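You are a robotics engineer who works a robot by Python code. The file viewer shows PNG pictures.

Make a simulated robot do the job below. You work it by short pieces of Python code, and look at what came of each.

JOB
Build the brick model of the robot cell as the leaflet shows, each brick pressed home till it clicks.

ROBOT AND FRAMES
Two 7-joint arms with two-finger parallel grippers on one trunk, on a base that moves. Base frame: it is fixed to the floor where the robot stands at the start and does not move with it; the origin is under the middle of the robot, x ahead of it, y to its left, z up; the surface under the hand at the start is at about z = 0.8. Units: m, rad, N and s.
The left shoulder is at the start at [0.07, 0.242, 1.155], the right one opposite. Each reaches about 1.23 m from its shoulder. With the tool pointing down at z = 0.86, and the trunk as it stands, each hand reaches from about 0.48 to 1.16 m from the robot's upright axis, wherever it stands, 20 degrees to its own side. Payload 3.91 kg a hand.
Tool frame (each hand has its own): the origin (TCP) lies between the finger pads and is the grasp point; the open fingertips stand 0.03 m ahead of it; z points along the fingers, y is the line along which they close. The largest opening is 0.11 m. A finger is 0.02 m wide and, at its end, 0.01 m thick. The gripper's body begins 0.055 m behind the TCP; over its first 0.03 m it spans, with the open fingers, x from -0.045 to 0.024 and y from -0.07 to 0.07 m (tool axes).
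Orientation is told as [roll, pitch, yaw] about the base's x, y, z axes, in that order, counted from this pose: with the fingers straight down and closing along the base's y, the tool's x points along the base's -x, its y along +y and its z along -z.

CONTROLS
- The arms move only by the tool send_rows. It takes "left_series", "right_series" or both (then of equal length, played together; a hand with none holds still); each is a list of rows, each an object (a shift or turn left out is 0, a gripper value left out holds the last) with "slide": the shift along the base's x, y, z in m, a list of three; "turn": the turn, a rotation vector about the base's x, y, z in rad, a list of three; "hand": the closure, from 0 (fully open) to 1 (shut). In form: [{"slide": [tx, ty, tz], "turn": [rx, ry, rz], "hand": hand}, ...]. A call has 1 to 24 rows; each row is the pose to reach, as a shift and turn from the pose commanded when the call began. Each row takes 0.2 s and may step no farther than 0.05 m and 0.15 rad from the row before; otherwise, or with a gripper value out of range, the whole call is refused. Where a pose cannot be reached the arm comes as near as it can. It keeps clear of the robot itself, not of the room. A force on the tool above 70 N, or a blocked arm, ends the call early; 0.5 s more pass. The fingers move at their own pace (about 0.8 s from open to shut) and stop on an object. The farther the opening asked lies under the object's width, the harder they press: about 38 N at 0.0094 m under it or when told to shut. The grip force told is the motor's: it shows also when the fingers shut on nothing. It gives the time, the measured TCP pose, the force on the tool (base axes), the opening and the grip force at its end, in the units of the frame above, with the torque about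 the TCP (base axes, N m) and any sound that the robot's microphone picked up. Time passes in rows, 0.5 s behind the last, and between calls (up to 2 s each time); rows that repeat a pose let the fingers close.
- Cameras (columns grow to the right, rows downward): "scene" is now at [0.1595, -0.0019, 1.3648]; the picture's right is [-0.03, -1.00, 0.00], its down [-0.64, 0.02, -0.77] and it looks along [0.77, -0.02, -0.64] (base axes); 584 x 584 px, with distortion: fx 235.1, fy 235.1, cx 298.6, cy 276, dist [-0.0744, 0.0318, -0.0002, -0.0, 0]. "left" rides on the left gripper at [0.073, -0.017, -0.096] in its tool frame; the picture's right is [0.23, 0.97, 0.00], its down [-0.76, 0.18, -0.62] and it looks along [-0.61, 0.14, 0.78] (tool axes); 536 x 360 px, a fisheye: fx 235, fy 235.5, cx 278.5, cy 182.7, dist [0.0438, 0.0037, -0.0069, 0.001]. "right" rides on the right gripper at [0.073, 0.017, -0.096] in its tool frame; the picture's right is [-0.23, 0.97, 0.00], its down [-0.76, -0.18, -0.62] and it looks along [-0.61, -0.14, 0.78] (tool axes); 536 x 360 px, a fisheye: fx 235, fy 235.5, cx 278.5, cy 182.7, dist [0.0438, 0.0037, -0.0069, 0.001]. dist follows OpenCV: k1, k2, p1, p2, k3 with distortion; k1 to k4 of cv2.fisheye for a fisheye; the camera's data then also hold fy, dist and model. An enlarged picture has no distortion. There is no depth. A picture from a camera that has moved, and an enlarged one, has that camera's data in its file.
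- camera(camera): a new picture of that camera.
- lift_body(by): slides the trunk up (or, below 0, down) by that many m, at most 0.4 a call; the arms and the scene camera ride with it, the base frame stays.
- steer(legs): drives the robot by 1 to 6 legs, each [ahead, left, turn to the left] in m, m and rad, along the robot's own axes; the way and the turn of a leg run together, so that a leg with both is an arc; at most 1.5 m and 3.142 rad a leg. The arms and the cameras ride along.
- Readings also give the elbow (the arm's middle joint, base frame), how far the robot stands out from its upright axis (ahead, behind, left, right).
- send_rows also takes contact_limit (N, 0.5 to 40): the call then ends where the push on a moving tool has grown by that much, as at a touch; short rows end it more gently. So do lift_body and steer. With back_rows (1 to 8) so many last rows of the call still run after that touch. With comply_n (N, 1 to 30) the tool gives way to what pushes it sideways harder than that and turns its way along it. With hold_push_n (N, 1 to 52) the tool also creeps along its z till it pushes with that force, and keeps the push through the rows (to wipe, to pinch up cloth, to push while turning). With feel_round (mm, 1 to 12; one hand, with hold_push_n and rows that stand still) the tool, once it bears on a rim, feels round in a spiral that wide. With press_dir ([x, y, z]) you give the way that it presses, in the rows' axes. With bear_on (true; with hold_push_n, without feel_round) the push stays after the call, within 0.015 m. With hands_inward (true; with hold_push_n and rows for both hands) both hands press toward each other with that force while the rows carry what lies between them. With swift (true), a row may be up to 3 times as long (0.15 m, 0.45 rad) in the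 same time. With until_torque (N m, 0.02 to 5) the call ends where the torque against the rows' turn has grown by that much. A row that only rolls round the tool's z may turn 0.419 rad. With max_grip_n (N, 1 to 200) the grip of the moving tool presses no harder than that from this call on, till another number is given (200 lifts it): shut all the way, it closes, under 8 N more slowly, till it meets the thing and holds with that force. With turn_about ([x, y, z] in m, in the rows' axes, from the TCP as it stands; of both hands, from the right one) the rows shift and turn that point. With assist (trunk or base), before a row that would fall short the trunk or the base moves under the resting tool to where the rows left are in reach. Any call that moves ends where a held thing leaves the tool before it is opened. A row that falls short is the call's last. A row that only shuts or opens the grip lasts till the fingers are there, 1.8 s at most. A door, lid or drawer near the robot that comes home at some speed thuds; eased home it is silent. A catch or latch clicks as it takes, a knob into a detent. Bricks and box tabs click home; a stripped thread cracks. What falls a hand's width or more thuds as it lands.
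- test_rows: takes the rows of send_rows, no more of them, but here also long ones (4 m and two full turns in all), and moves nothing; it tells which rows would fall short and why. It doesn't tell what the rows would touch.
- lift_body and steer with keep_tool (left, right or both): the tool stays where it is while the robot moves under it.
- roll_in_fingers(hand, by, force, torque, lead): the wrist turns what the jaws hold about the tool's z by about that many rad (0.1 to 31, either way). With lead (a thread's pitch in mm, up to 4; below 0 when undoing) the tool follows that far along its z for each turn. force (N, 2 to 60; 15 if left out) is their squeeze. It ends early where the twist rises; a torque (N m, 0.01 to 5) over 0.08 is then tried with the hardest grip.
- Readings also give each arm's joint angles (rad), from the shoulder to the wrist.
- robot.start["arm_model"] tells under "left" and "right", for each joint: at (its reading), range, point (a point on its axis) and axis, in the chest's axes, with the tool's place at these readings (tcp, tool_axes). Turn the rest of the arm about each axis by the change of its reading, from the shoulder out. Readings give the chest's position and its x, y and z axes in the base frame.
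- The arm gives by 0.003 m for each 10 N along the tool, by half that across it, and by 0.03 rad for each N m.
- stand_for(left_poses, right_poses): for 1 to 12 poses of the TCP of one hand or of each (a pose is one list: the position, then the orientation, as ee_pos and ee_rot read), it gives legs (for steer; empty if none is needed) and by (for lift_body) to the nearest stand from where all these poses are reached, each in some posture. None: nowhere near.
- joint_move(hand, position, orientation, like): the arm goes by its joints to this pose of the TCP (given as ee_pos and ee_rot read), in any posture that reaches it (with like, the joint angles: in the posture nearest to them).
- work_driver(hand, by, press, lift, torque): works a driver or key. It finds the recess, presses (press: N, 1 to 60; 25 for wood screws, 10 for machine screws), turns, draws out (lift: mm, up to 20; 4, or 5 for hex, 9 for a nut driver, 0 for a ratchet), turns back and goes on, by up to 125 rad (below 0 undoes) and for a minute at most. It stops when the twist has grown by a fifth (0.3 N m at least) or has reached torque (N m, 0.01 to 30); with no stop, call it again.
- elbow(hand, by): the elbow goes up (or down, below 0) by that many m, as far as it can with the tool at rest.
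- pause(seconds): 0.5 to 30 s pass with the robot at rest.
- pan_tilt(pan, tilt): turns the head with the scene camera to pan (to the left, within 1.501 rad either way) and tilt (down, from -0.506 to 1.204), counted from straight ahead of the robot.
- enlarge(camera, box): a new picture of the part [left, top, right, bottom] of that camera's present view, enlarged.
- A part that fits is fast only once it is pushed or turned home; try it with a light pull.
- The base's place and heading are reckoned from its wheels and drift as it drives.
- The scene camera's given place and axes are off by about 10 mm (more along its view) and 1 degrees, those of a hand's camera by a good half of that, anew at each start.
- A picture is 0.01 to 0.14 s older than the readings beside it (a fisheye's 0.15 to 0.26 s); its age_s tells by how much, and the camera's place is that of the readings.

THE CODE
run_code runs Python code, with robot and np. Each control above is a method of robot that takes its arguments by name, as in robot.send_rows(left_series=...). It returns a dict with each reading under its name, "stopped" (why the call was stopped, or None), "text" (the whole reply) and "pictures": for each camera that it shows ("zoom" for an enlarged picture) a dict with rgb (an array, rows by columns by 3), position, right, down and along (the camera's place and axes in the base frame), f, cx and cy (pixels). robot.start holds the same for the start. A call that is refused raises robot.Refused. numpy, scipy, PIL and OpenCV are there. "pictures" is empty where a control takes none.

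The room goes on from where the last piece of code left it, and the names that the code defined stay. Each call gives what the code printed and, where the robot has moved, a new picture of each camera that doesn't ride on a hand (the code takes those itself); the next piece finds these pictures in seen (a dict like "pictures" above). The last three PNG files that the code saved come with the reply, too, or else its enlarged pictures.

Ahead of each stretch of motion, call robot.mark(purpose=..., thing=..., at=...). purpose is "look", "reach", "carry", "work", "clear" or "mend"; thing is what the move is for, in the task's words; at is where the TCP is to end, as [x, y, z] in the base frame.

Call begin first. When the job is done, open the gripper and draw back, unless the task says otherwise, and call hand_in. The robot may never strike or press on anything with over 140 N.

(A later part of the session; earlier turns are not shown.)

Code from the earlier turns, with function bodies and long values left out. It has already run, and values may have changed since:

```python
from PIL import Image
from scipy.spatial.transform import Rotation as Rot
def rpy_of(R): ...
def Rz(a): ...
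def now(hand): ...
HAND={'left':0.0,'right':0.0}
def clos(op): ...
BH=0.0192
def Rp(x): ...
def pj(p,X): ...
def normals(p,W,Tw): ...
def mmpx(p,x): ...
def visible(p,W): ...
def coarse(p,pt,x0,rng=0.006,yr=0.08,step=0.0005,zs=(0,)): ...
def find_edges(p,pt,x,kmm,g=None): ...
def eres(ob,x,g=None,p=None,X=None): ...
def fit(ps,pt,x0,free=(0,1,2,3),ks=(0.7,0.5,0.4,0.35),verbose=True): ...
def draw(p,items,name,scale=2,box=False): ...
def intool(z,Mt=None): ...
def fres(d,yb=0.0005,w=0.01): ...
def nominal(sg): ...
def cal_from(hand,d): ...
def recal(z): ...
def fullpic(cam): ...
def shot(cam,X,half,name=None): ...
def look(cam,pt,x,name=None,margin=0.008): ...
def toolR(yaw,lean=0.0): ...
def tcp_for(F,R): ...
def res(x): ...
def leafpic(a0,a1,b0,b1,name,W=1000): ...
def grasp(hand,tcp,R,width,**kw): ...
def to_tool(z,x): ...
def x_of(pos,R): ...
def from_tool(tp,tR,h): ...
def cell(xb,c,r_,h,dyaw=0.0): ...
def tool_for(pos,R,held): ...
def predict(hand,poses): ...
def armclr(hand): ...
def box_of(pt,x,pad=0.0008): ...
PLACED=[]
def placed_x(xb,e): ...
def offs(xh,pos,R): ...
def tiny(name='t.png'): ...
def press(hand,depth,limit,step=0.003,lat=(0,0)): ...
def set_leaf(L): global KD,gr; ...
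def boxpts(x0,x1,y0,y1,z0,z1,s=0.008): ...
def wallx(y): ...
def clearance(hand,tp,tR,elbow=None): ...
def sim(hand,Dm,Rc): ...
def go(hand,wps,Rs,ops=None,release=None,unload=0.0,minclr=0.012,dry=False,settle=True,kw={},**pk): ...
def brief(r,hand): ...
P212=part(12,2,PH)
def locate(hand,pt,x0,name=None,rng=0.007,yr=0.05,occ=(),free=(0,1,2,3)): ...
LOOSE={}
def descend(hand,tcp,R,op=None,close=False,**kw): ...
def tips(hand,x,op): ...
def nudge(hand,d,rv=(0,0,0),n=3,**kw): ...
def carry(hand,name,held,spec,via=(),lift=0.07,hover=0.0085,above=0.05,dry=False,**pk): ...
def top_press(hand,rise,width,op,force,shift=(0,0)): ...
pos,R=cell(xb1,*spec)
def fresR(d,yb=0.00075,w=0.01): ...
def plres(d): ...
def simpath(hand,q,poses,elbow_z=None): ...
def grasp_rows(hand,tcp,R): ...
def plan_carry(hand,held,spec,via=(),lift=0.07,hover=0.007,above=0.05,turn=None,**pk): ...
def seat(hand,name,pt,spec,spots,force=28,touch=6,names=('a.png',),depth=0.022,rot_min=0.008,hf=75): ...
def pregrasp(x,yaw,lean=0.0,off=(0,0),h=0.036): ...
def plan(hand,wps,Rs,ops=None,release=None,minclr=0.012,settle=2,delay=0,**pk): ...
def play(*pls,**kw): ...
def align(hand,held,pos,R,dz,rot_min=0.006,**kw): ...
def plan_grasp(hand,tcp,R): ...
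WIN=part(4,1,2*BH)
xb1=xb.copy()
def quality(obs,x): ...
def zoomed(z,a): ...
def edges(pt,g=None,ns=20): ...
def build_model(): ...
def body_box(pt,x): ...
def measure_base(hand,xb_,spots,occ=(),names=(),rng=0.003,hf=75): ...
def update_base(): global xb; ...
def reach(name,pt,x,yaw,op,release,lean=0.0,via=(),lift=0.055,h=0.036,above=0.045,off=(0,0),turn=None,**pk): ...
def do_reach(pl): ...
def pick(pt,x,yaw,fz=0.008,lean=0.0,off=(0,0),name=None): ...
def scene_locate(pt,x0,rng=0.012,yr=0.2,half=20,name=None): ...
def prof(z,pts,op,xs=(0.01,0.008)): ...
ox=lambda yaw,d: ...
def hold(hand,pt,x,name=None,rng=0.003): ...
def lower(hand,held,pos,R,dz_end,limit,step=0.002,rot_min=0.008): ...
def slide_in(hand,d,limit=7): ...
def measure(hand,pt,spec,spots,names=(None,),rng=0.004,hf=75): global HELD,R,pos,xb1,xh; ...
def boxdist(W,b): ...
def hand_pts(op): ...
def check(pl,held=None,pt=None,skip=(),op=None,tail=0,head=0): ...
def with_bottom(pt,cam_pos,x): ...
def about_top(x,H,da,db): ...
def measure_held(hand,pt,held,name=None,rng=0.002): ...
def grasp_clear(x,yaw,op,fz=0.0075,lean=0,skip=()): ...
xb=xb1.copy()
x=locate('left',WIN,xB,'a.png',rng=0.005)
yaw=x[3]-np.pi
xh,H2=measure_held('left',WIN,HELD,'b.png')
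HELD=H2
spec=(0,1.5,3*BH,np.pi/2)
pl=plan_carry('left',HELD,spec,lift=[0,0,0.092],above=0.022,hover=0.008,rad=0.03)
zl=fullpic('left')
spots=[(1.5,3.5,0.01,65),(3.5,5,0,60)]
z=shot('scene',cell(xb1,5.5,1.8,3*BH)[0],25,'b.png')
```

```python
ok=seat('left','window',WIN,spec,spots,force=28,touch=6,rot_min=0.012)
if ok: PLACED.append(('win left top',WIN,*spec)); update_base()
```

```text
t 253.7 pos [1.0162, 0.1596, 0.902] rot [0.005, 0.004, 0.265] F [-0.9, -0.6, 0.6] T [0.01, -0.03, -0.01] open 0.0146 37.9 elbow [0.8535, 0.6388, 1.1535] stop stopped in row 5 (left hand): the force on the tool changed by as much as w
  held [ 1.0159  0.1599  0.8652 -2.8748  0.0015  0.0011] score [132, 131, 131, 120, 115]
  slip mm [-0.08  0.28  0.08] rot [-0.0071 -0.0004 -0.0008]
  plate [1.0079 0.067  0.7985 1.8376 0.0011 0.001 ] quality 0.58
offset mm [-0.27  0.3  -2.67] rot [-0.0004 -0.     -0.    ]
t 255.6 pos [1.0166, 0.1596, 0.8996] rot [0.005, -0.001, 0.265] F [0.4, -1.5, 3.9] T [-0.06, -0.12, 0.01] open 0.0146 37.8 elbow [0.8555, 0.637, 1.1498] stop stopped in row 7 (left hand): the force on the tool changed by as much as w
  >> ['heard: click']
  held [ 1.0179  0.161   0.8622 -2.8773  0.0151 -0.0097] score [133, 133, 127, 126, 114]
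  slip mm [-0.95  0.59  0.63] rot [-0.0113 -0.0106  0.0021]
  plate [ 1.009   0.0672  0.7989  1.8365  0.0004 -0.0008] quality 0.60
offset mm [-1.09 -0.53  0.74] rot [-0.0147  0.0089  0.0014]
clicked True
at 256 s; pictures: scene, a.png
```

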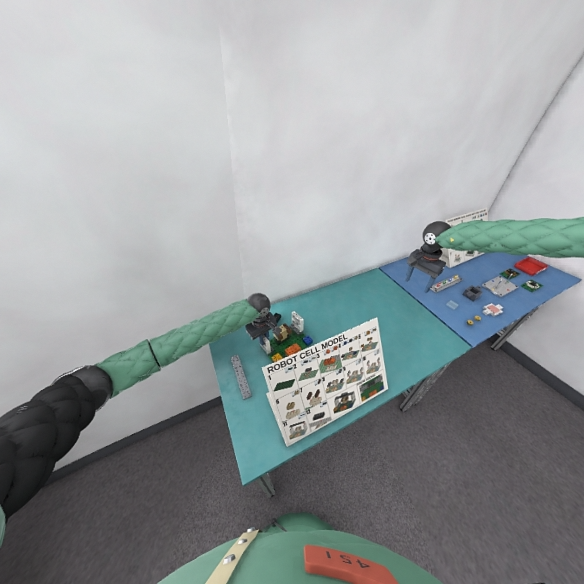

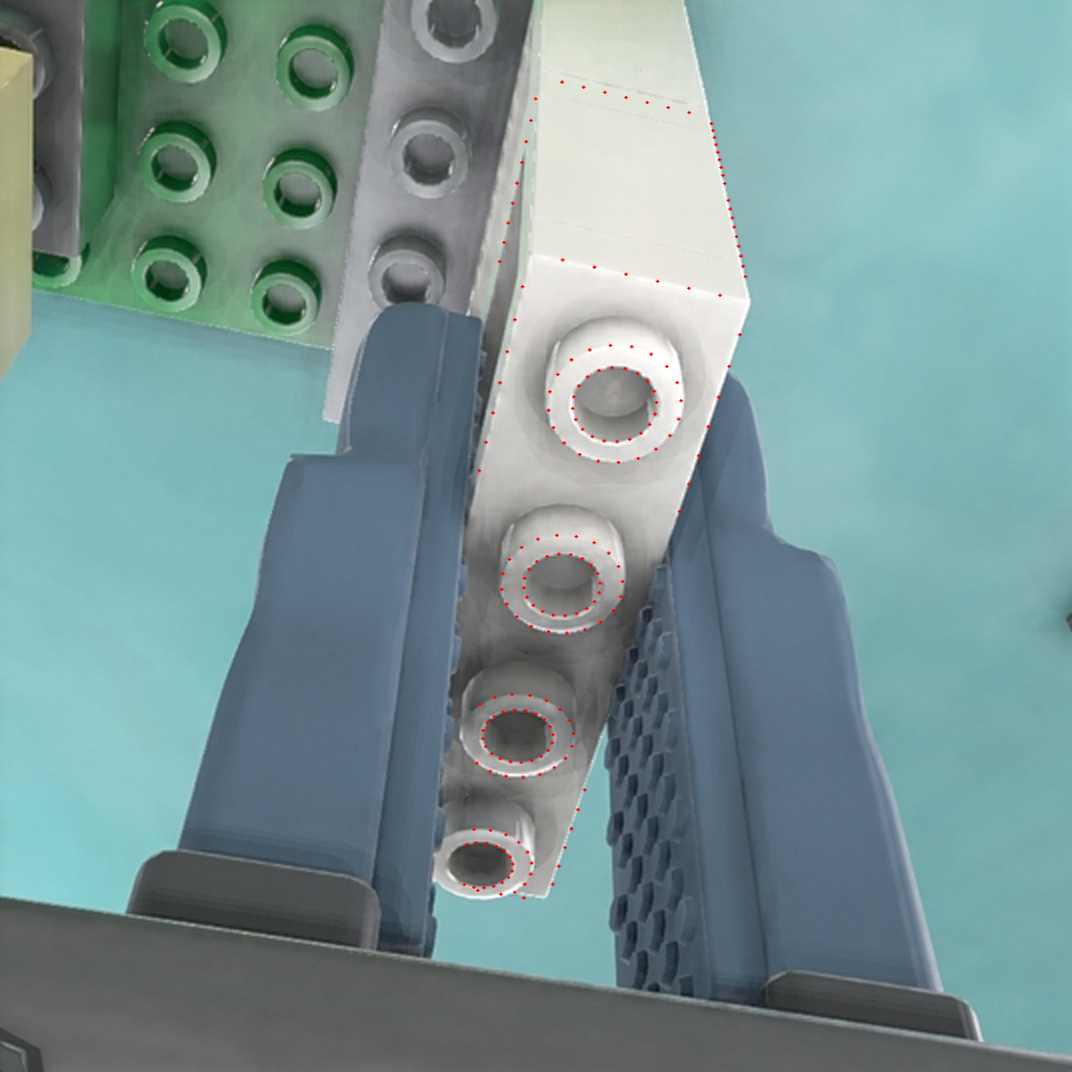

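```python
xR=scene_locate(P212,LOOSE['roof'][1],name='c.png',half=45); print((xR-LOOSE['roof'][1]).round(4))
xR=LOOSE['roof'][1]; yaw=xR[3]
pl=reach('long grey plate',P212,xR,yaw,0.052,0.032,lift=0.068,h=0.03,above=0.055,rad=0.02)
pl['at'][2]=0.831
h0=HAND['left']; HAND['left']=clos(0.032); w=check(pl); HAND['left']=h0; print(pl['D'].round(3))
grasp_clear(xR,yaw,0.052,fz=0.001,skip=('roof',))
```

```text
fit [0.9493 0.2877 0.8002 0.0365 0.     0.    ] n 901 / 1128 mad mm 0.176 mm/px 0.638
[ 0.0007 -0.0002  0.     -0.0034  0.      0.    ]
  plan: 12 rows, hand-leaflet 0.080, forearm-leaflet 0.126, wall 0.189, ik err 0.0000, elbow end [0.81 0.75 1.17] q [ 0.63  0.78 -1.21  1.8   0.87 -1.38  1.39]
  nearest: {'fingers': (0.0079, 'win left top', 1.25), 'body': (0.0479, 'win left top', 1.0)}
[[ 1.017  0.16   0.899  0.     0.     0.     0.709]
 [ 1.017  0.16   0.916  0.     0.     0.     0.709]
 [ 1.017  0.16   0.948 -0.    -0.    -0.     0.709]
 [ 1.003  0.186  0.956 -0.001 -0.    -0.045  0.672]
 [ 0.986  0.218  0.943 -0.002 -0.    -0.103  0.626]
 [ 0.969  0.251  0.93  -0.003 -0.001 -0.161  0.579]
 [ 0.952  0.282  0.913 -0.004 -0.001 -0.216  0.535]
 [ 0.95   0.287  0.885 -0.005 -0.001 -0.225  0.527]
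 [ 0.95   0.287  0.868 -0.005 -0.001 -0.225  0.527]
 [ 0.95   0.287  0.861 -0.005 -0.001 -0.225  0.527]
 [ 0.95   0.287  0.86  -0.005 -0.001 -0.225  0.527]
 [ 0.95   0.287  0.86  -0.005 -0.001 -0.225  0.527]
 [ 0.95   0.287  0.86  -0.005 -0.001 -0.225  0.527]]
  at grasp {'fingers': (0.0795, 'win left top'), 'body': (0.0535, 'win left top')}
at 256 s; pictures: c.png
```

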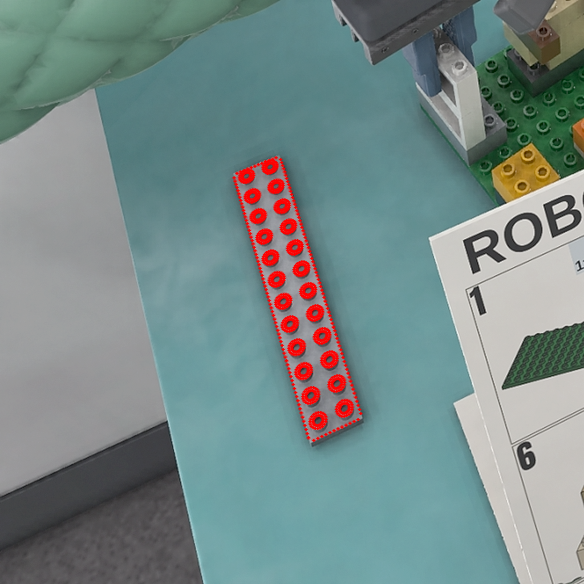

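```python
r=do_reach(pl)
x=locate('left',P212,xR,'a.png',rng=0.005,yr=0.02); print((x-xR).round(4))
zl=fullpic('left'); Image.fromarray(zl['rgb']).resize((1072,720),Image.LANCZOS).save('l.png')
zs=shot('scene',cell(xb,5.5,1.8,3*BH)[0],40,'b.png')
```

```text
t 258.6 pos [0.9487, 0.2867, 0.8598] rot [-0.006, 0.008, 0.043] F [0.3, 0.2, 0.1] T [0.03, -0.02, -0.01] open 0.0516 0.1 elbow [0.8098, 0.7639, 1.1666] stop 
  actual clearance [0.105 0.129 0.255] miss mm [-0.9  0.4  1. ]
fit [0.9499 0.2857 0.8002 0.0412 0.     0.    ] n 1020 / 1101 mad mm 0.091 mm/px 0.519
[ 0.0003 -0.0011 -0.      0.0012  0.      0.    ]
at 259 s; pictures: scene, a.png, l.png, b.png
```

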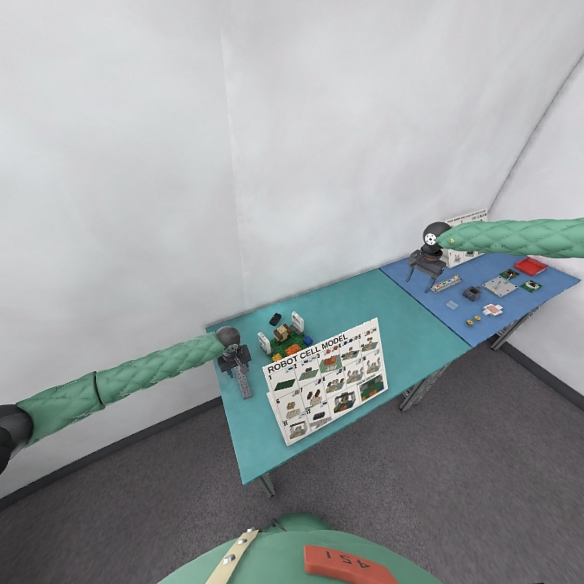

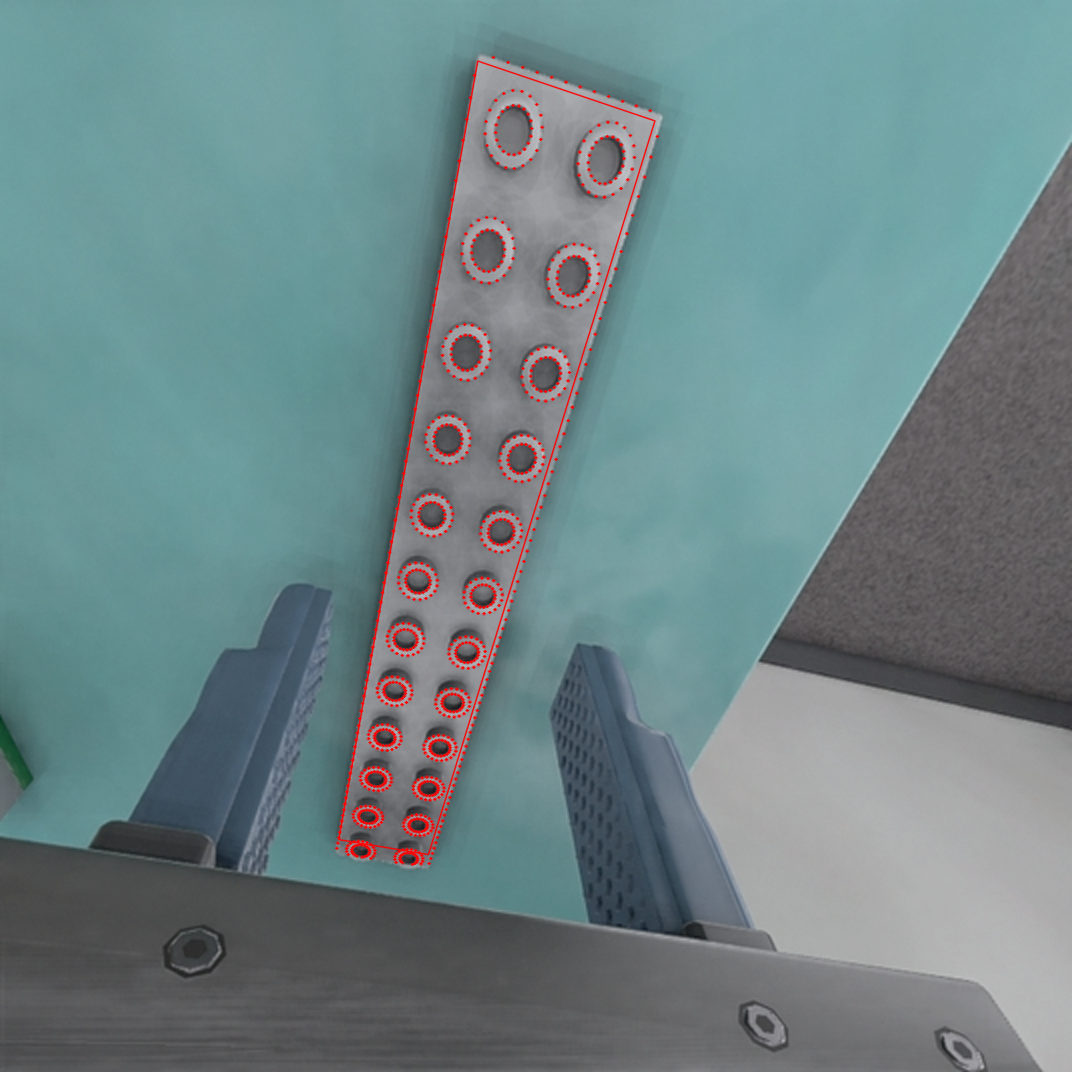

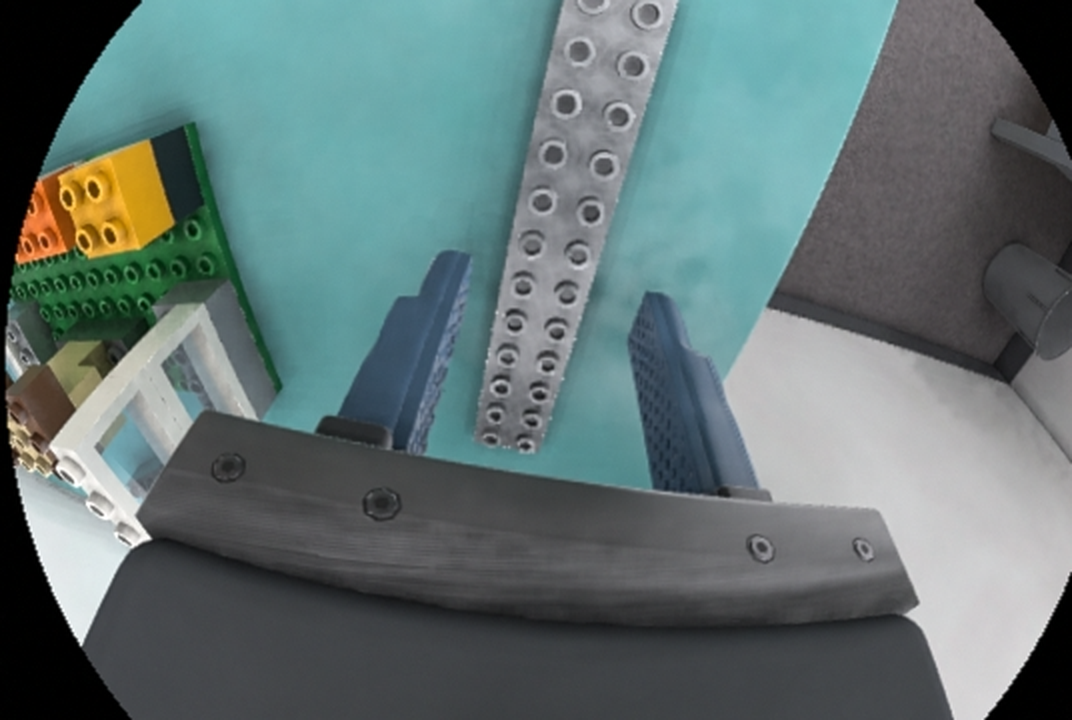

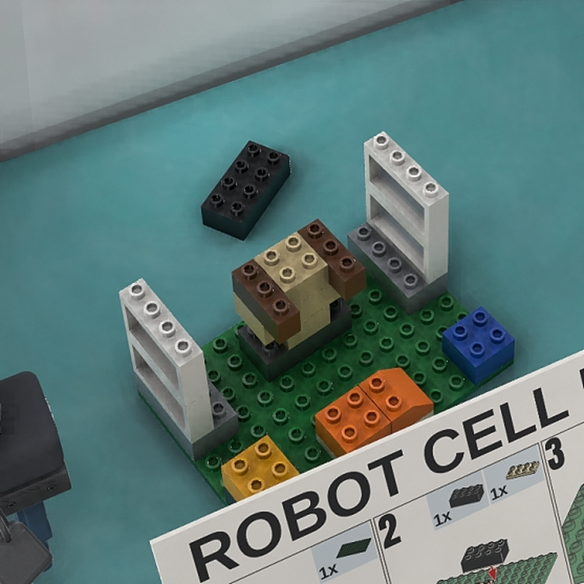

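```python
x[2]=0.7998
LOOSE.pop('roof'); HELD=pick(P212,x,x[3],fz=0.0011,name='a.png')
spec=(5.5,1.5,5*BH,np.pi); print(rpy_of(tool_for(*cell(xb,*spec),HELD)[1]))
zl=fullpic('left'); Image.fromarray(zl['rgb']).resize((1072,720),Image.LANCZOS).save('l.png')
# plate pose by the scene camera, whole model
M=build_model(); zs['occ']=[body_box(e[1],placed_x(xb,e)) for e in PLACED]
y=coarse(zs,M,xb.copy(),rng=0.006,yr=0.02,step=0.001); y,obs=fit([zs],M,y,free=(0,1,3),ks=(1.5,1.2,1,0.8)); print(xb.round(4))
```

```text
t 260.4 pos [0.9494, 0.2856, 0.8301] rot [0.004, -0.001, 0.032] F [-0.9, -0.5, 0.6] T [-0.01, 0.02, 0.01] open 0.0306 37.2 elbow [0.8049, 0.753, 1.1544] stop 
fit [0.948  0.2858 0.7987 0.0353 0.     0.    ] n 826 / 889 mad mm 0.093 mm/px 0.534
  in hand mm [ 1.23 -0.16 30.86] up in tool [-0.0001  0.0038 -1.    ] x in tool [-1.      0.0026  0.0001]
[ 0.00381615 -0.00006536 -1.30699694]
fit [1.0098 0.0662 0.7993 1.8357 0.     0.    ] n 2707 / 3720 mad mm 0.229 mm/px 0.617
[1.0089 0.0669 0.7993 1.8372 0.     0.    ]
at 260 s; pictures: scene, a.png, l.png
```

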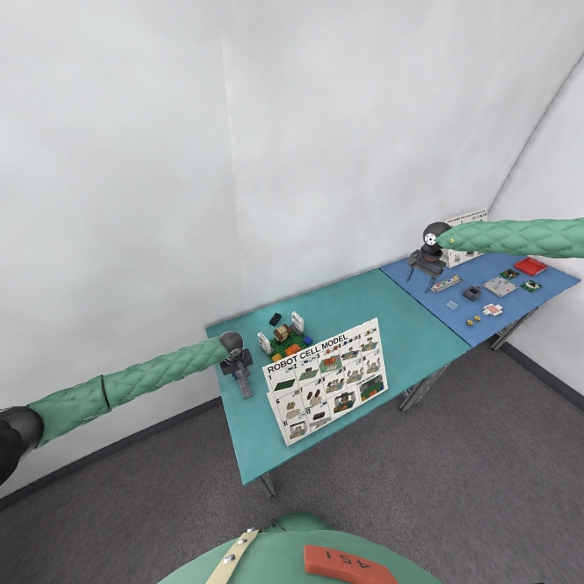

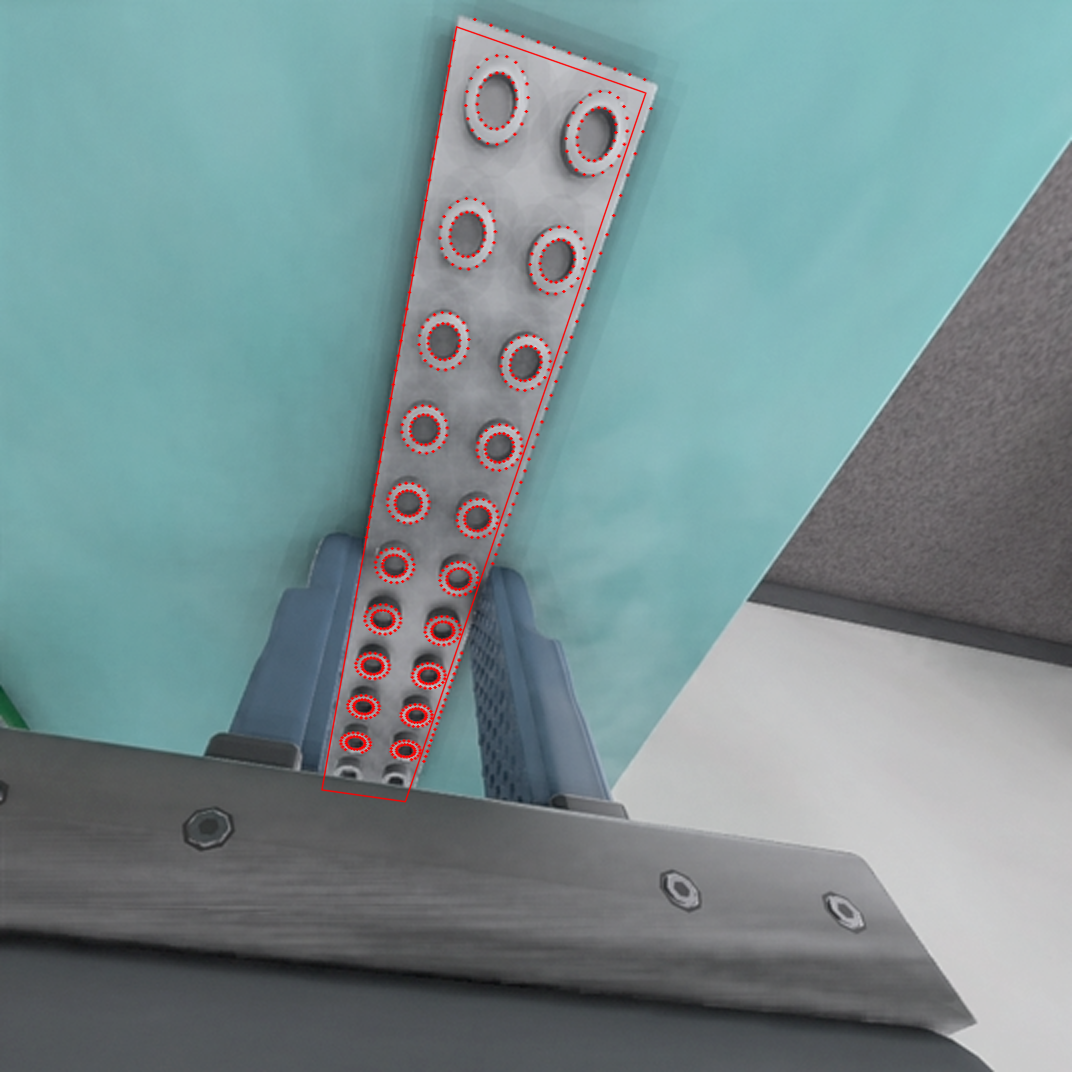

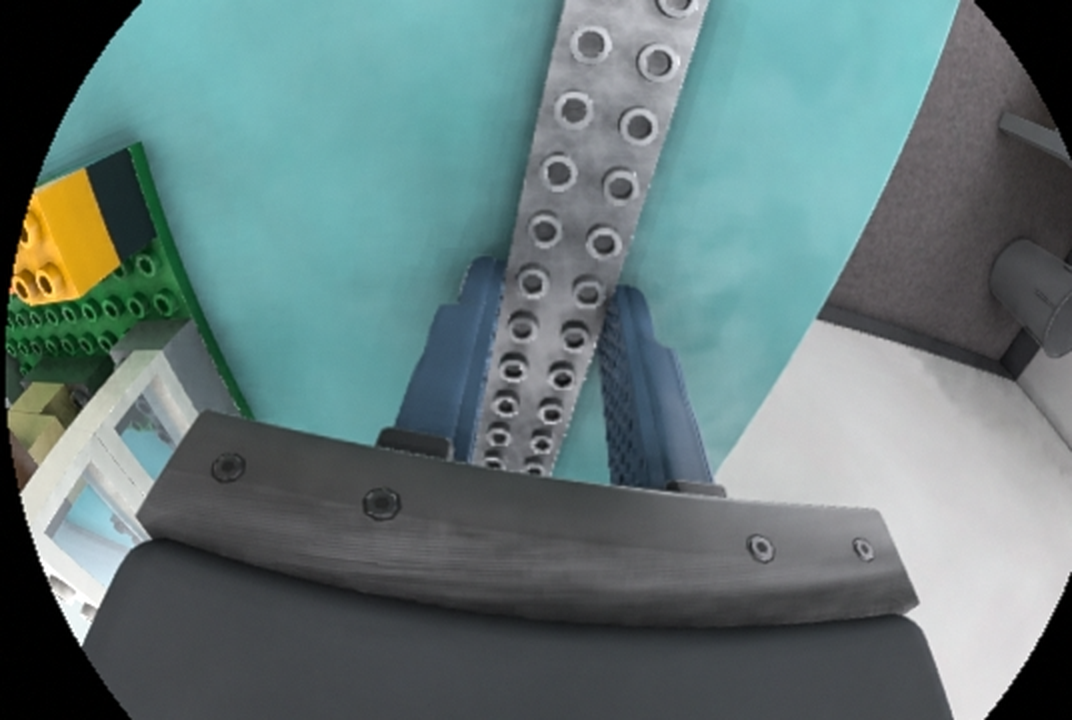

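```python
pl=plan_carry('left',HELD,spec,lift=[0.0,-0.005,0.135],above=0.026,hover=0.009,rad=0.05); w=check(pl,HELD,P212,op=0.032); print(pl['D'].round(3))
# held plate against the leaflet
p0,Rc=now('left'); Pp=boxpts(-0.096,0.096,-0.016,0.016,0,0.0064,0.008)@HELD[1].T+HELD[0]
print(min(KD.query(q[:3]+Pp@(Rot.from_rotvec(q[3:6]).as_matrix()@Rc).T)[0].min() for q in pl['D']))
```

```text
plan: 18 rows, hand-leaflet 0.065, forearm-leaflet 0.124, wall 0.153, ik err 0.0000, elbow end [0.91 0.55 1.22] q [ 0.98  0.45 -1.38  1.46  1.05 -1.43  0.07]
  nearest: {'fingers': (0.0242, 'tan 2x2 top', 16.0), 'body': (0.0515, 'win left top', 1.0), 'held': (0.0168, 'win left top', 13.75)}
[[ 0.949  0.285  0.85   0.     0.     0.     1.   ]
 [ 0.949  0.284  0.885  0.     0.     0.     1.   ]
 [ 0.95   0.281  0.93  -0.    -0.    -0.008  1.   ]
 [ 0.958  0.262  0.959 -0.    -0.    -0.125  1.   ]
 [ 0.967  0.241  0.965 -0.    -0.    -0.259  1.   ]
 [ 0.976  0.22   0.965 -0.    -0.    -0.393  1.   ]
 [ 0.985  0.2    0.966 -0.    -0.    -0.527  1.   ]
 [ 0.994  0.179  0.966 -0.    -0.    -0.661  1.   ]
 [ 1.003  0.158  0.966 -0.    -0.    -0.795  1.   ]
 [ 1.012  0.138  0.967 -0.    -0.    -0.928  1.   ]
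 [ 1.021  0.117  0.967 -0.    -0.    -1.062  1.   ]
 [ 1.03   0.096  0.966 -0.    -0.    -1.196  1.   ]
 [ 1.037  0.081  0.962 -0.    -0.    -1.296  1.   ]
 [ 1.04   0.074  0.95  -0.    -0.    -1.34   1.   ]
 [ 1.04   0.074  0.943 -0.    -0.    -1.34   1.   ]
 [ 1.04   0.074  0.942 -0.    -0.    -1.34   1.   ]
 [ 1.04   0.074  0.942 -0.    -0.    -1.34   1.   ]
 [ 1.04   0.074  0.942 -0.    -0.    -1.34   1.   ]]
0.13114430459718843
at 260 s; pictures: none, as the robot has not moved
```

```python
robot.mark(purpose='carry',thing='long grey plate',at=pl['at']); r=play(pl)
zl=fullpic('left'); Image.fromarray(zl['rgb']).resize((1072,720),Image.LANCZOS).save('l.png')
spots=[(3,4.5,0.0,65),(7.5,5,0,55),(0,1.5,5*BH,85)]
measure('left',P212,spec,spots,names=('a.png','b.png',None))
```

```text
t 264.1 pos [1.0403, 0.0723, 0.9428] rot [0.005, -0.002, -1.302] F [-0.2, 0.5, 0.0] T [0.02, -0.02, 0.0] open 0.0306 37.9 elbow [0.9162, 0.5595, 1.2224] stop 
  actual clearance [0.166 0.171 0.152] miss mm [ 0.9 -1.   1. ]
fit [ 1.0406  0.0743  0.9117 -1.2991 -0.0021  0.0076] n 843 / 892 mad mm 0.092 mm/px 0.540
  slip mm [ 0.06 -0.07 -0.03] rot [ 0.006   0.0014 -0.0004]
  plate [ 1.0074  0.0665  0.7994  1.8377 -0.0007  0.0044] quality 0.46
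offset mm [ -1.91   0.71 -10.08] rot [ 0.0013 -0.0031 -0.0048]
at 264 s; pictures: scene, l.png, a.png, b.png
```

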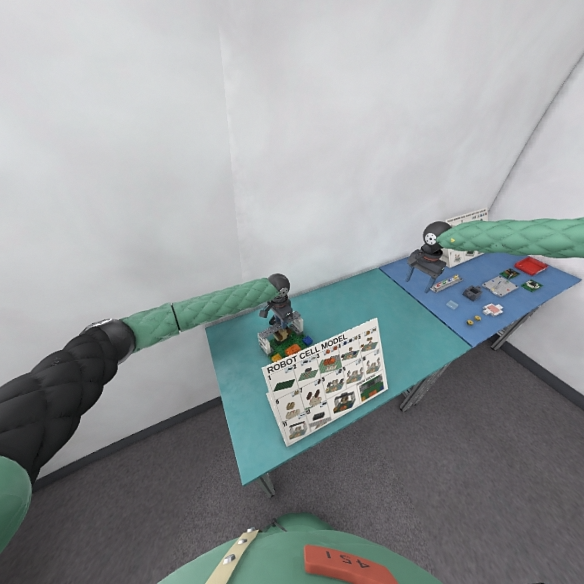

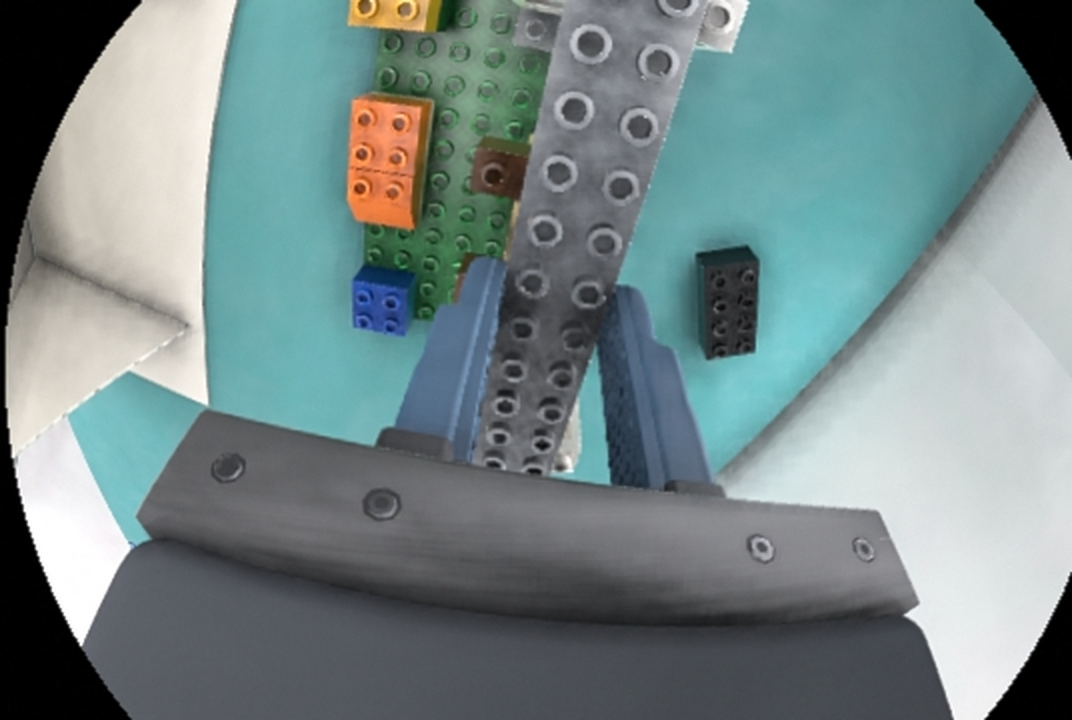

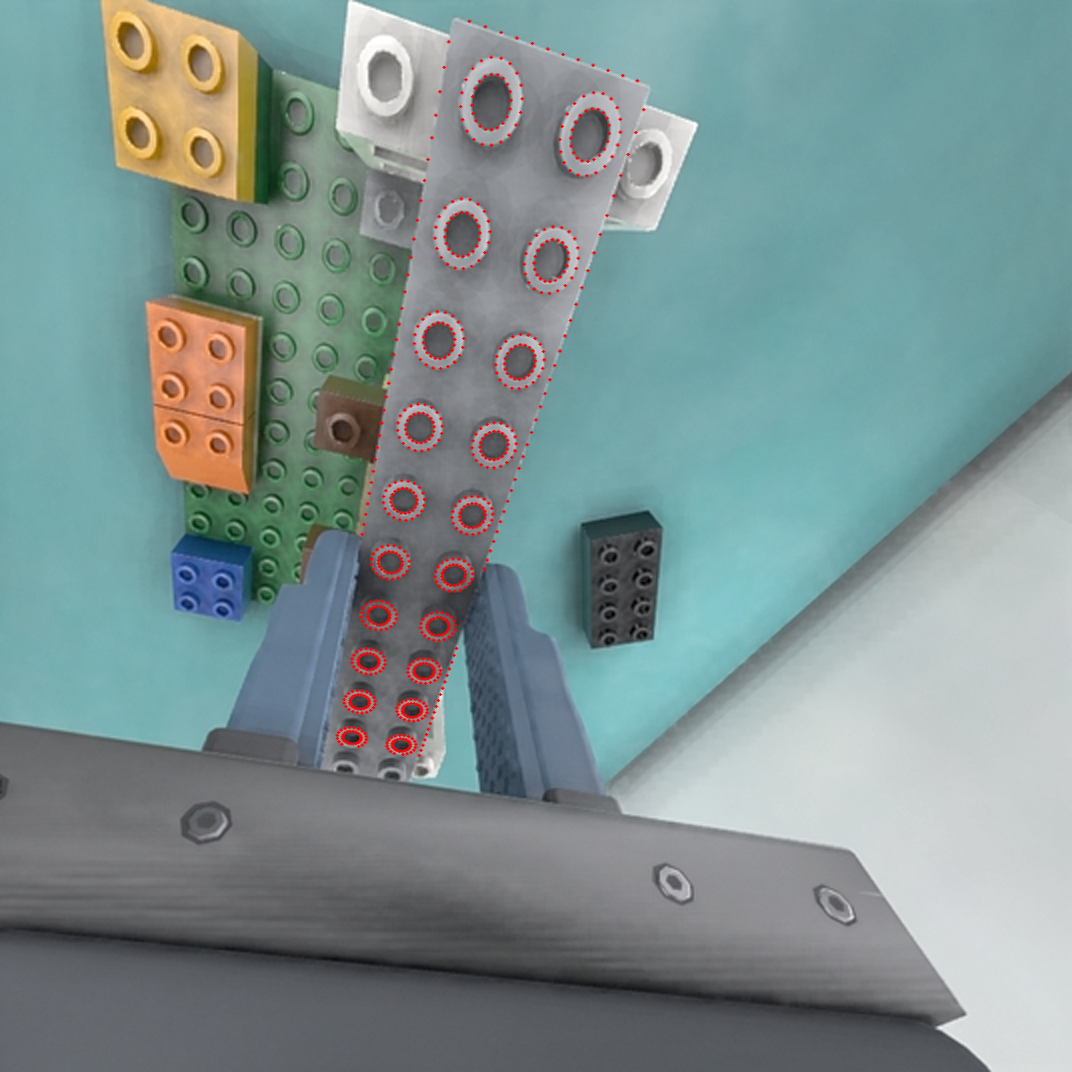

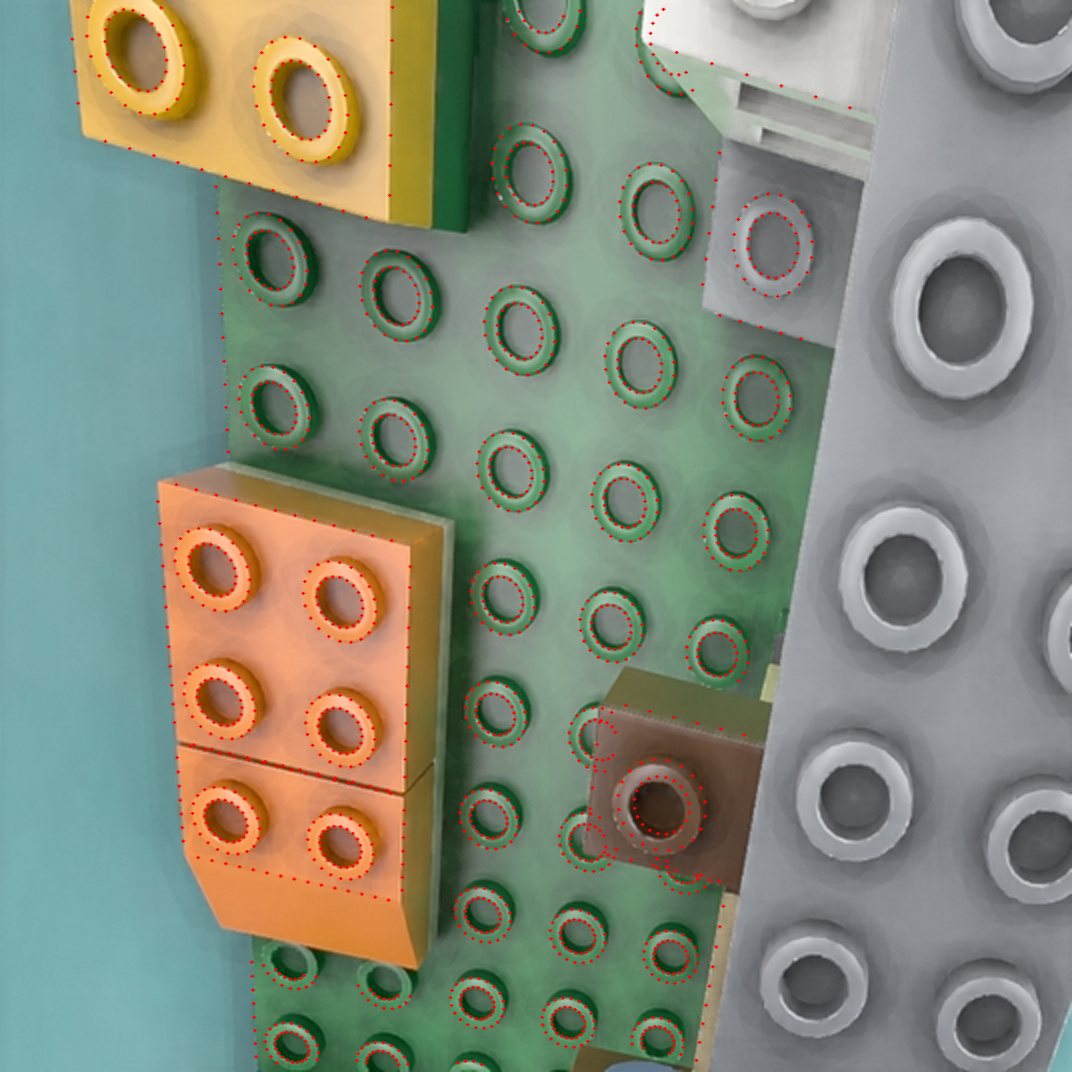

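```python
zs=shot('scene',cell(xb,5.5,1.8,4*BH)[0],36,'a.png'); Image.fromarray(zs['rgb']).resize((1168,1168),Image.BICUBIC).save('a.png')
z1=shot('left',cell(xb,0,1.5,5*BH)[0],105,None)
z2=shot('left',cell(xb,10.5,0.8,4.5*BH)[0],36,None)
def wfit(z,nm,x0,free=(0,1),extra=False):
    e=[e for e in PLACED if e[0]==nm][0]; x0=placed_x(x0,e); z=dict(z); z['occ']=list(z.get('occ',[]))+[box_of(P212,xh)]
    y=coarse(z,WIN,x0,rng=0.002,yr=0.0); y,_=fit(z,WIN,y,free=free); return x0,y,z
xq=xb1.copy(); xq[4:]=0
x0,y,zz=wfit(z1,'win left top',xq); print('left',((y-x0)[:3]*1000).round(2)); draw(zz,[(WIN,y)],'b.png')
x0,y2,zz=wfit(z1,'win left top',xq,(0,1,2,3)); print('left',((y2-x0)[:3]*1000).round(2),(y2-x0)[3])
e=[e for e in PLACED if e[0]=='win right top'][0]; zz=dict(z2); zz['occ']=list(z2['occ'])+[box_of(P212,xh)]; draw(zz,[(WIN,placed_x(xq,e))],'c.png',box=True)
```

```text
fit [ 1.0155  0.1598  0.8634 -2.8747  0.      0.    ] n 59 / 65 mad mm 0.053 mm/px 0.289
left [0.46 0.   0.  ]
fit [ 1.0155  0.1598  0.8636 -2.8758  0.      0.    ] n 57 / 64 mad mm 0.047 mm/px 0.288
left [ 0.44 -0.03  0.25] -0.0011246745045268014
at 264 s; pictures: a.png, b.png, c.png
```

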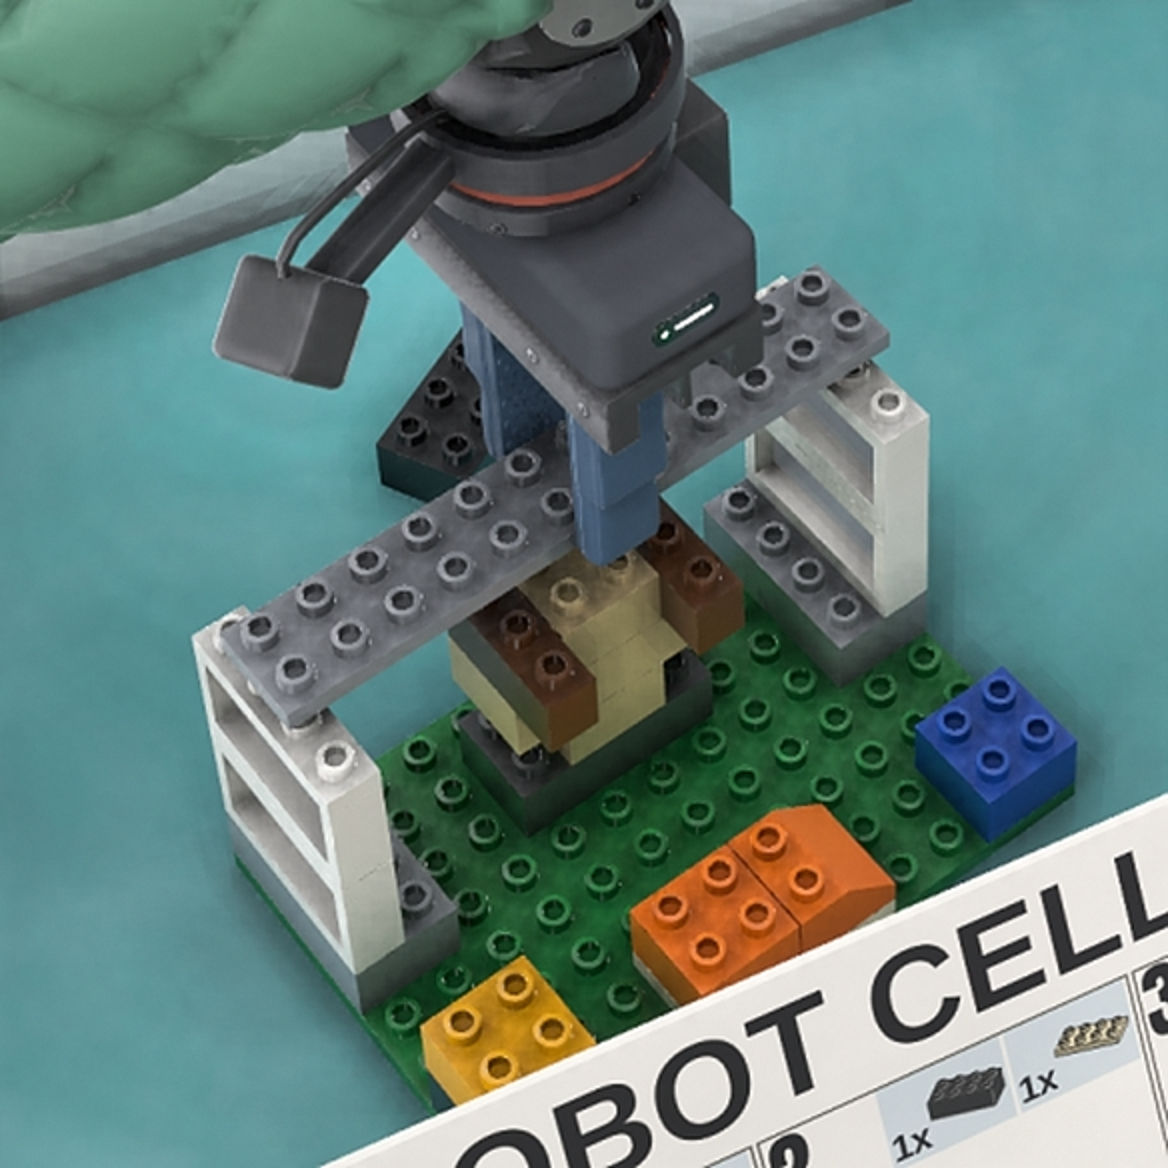

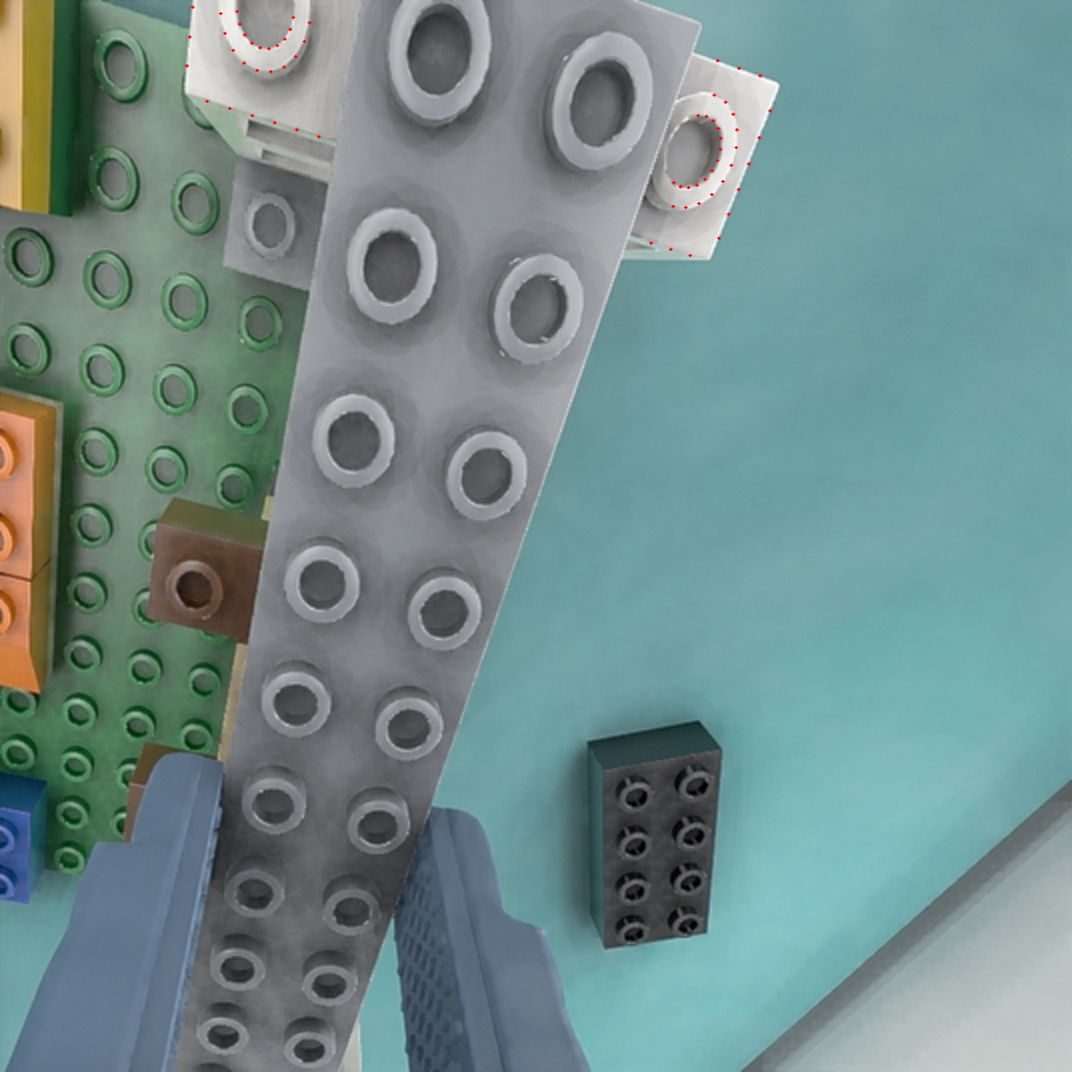

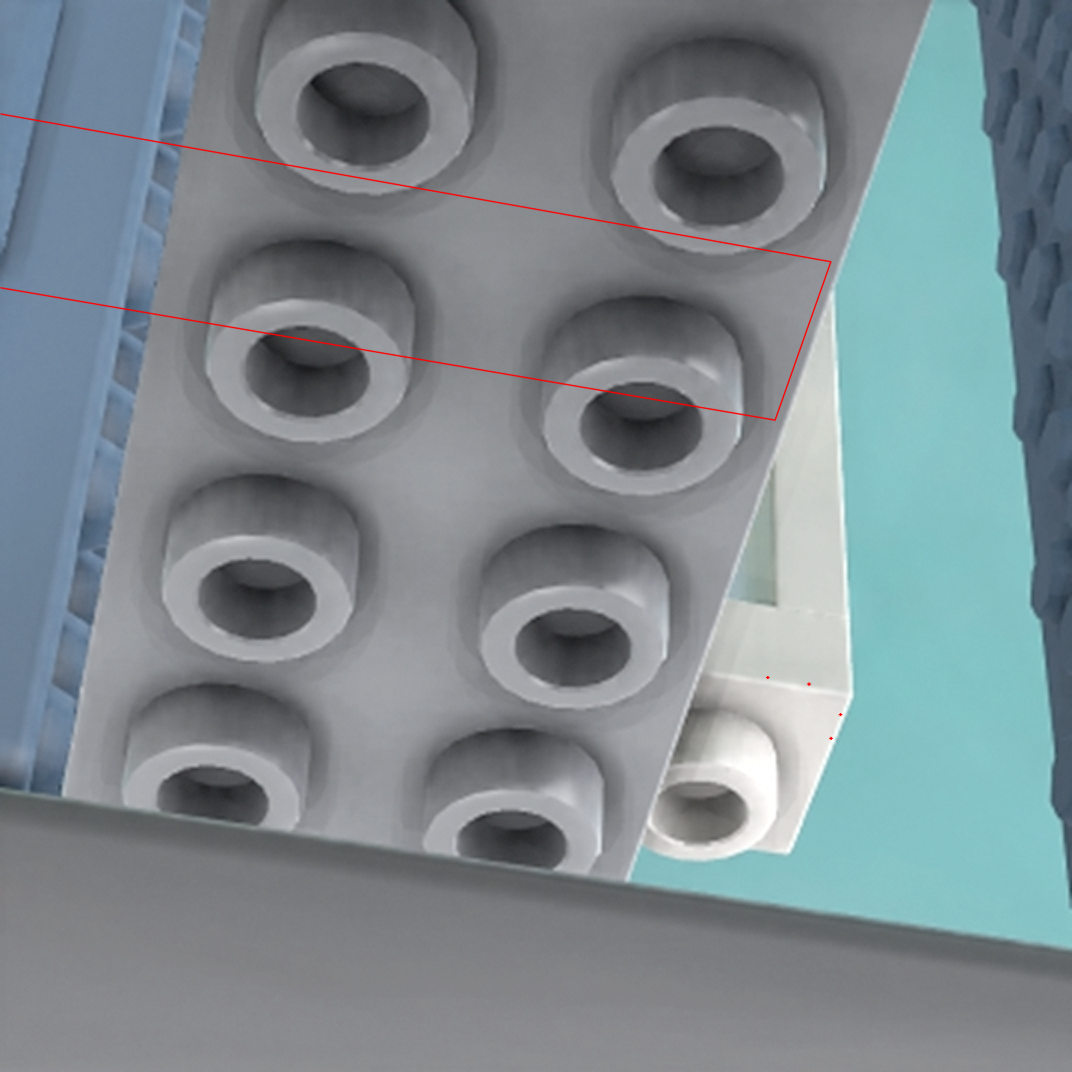

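```python
def slim(z):
    z['occ']=z['occ'][:4]+[(z['tcp']+z['toolR']@np.array([-0.0125,0,-0.0715]),z['toolR'],np.array([0.036,0.072,0.016]))]; return z
def roof_ends(names=(None,None),verbose=True):
    global xh,HELD,pos,R
    tp,tR=now('left'); x0=from_tool(tp,tR,HELD); Rr=Rp(x0); ax=Rr[:,0]*np.sign(Rr[1,0])
    zA=slim(shot('left',x0[:3]+ax*0.08+[0,0,0.008],110)); zB=slim(shot('left',x0[:3]-ax*0.0+[0,0,0.008],62)); zC=slim(shot('left',x0[:3]-ax*0.055+[0.008,0,0.004],40))
    x=coarse(zB,P212,x0,rng=0.0015,yr=0.01); x,_=fit([zA,zB,zC],P212,x,free=range(6),ks=(0.8,0.6,0.4,0.35),verbose=False)
    xh=x; HELD=to_tool(zB,x); xq=xb1.copy(); xq[4:]=0; out=[]
    for z,nm,free,n in ((zA,'win left top',(0,1,2,3),names[0]),(zC,'win right top',(0,1),names[1])):
        e=[e for e in PLACED if e[0]==nm][0]; y0=placed_x(xq,e); z=dict(z); z['occ']=z['occ']+[box_of(P212,xh,0.0005)]
        y=coarse(z,WIN,y0,rng=0.002,yr=0.0,step=0.0004); y,_=fit(z,WIN,y,free=free,verbose=False); out.append(y[:3]+[0,0,WIN['H']])
        if verbose: print('  ',nm,'vs model mm',((y-y0)[:3]*1000).round(2))
        if n: draw(z,[(WIN,y),(P212,xh)],n)
    Rb=Rp(xq); u=Rb[:,0]; v=-Rb[:,1]   # u: to the left, v: to the back
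    Rr=Rp(xh); ax=Rr[:,0]*np.sign(Rr[1,0]); dL=out[0]-(xh[:3]+0.088*ax); dR=out[1]-(xh[:3]-0.088*ax)
    print('   needed mm  left end: back %.2f left %.2f up %.2f | right end: back %.2f left %.2f up %.2f'%tuple(1000*np.array([dL@v,dL@u,dL[2],dR@v,dR@u,dR[2]])),' roof',xh.round(4))
    shift=v*(dL@v+dR@v)/2+u*(0.75*dL@u+0.25*dR@u); dyaw=(dR@v-dL@v)/0.176
    pos=np.r_[(xh[:3]+shift)[:2],(out[0][2]+out[1][2])/2]; R=Rz(xh[3]+dyaw); print('   shift mm',((pos-xh[:3])*1000).round(2),'turn %.4f'%dyaw,'tilt',xh[4:].round(4))
    return dL,dR,u,v
_=roof_ends(('b.png','c.png'))
```

```text
win left top vs model mm [0.39 0.02 0.16]
   win right top vs model mm [ 0.59 -0.29  0.  ]
   needed mm  left end: back -1.36 left 1.22 up -9.73 | right end: back -2.22 left 0.86 up -10.32  roof [ 1.0407  0.0743  0.9119 -1.2984 -0.0031  0.0022]
   shift mm [ -2.02   0.62 -10.03] turn -0.0049 tilt [-0.0031  0.0022]
at 264 s; pictures: b.png, c.png
```

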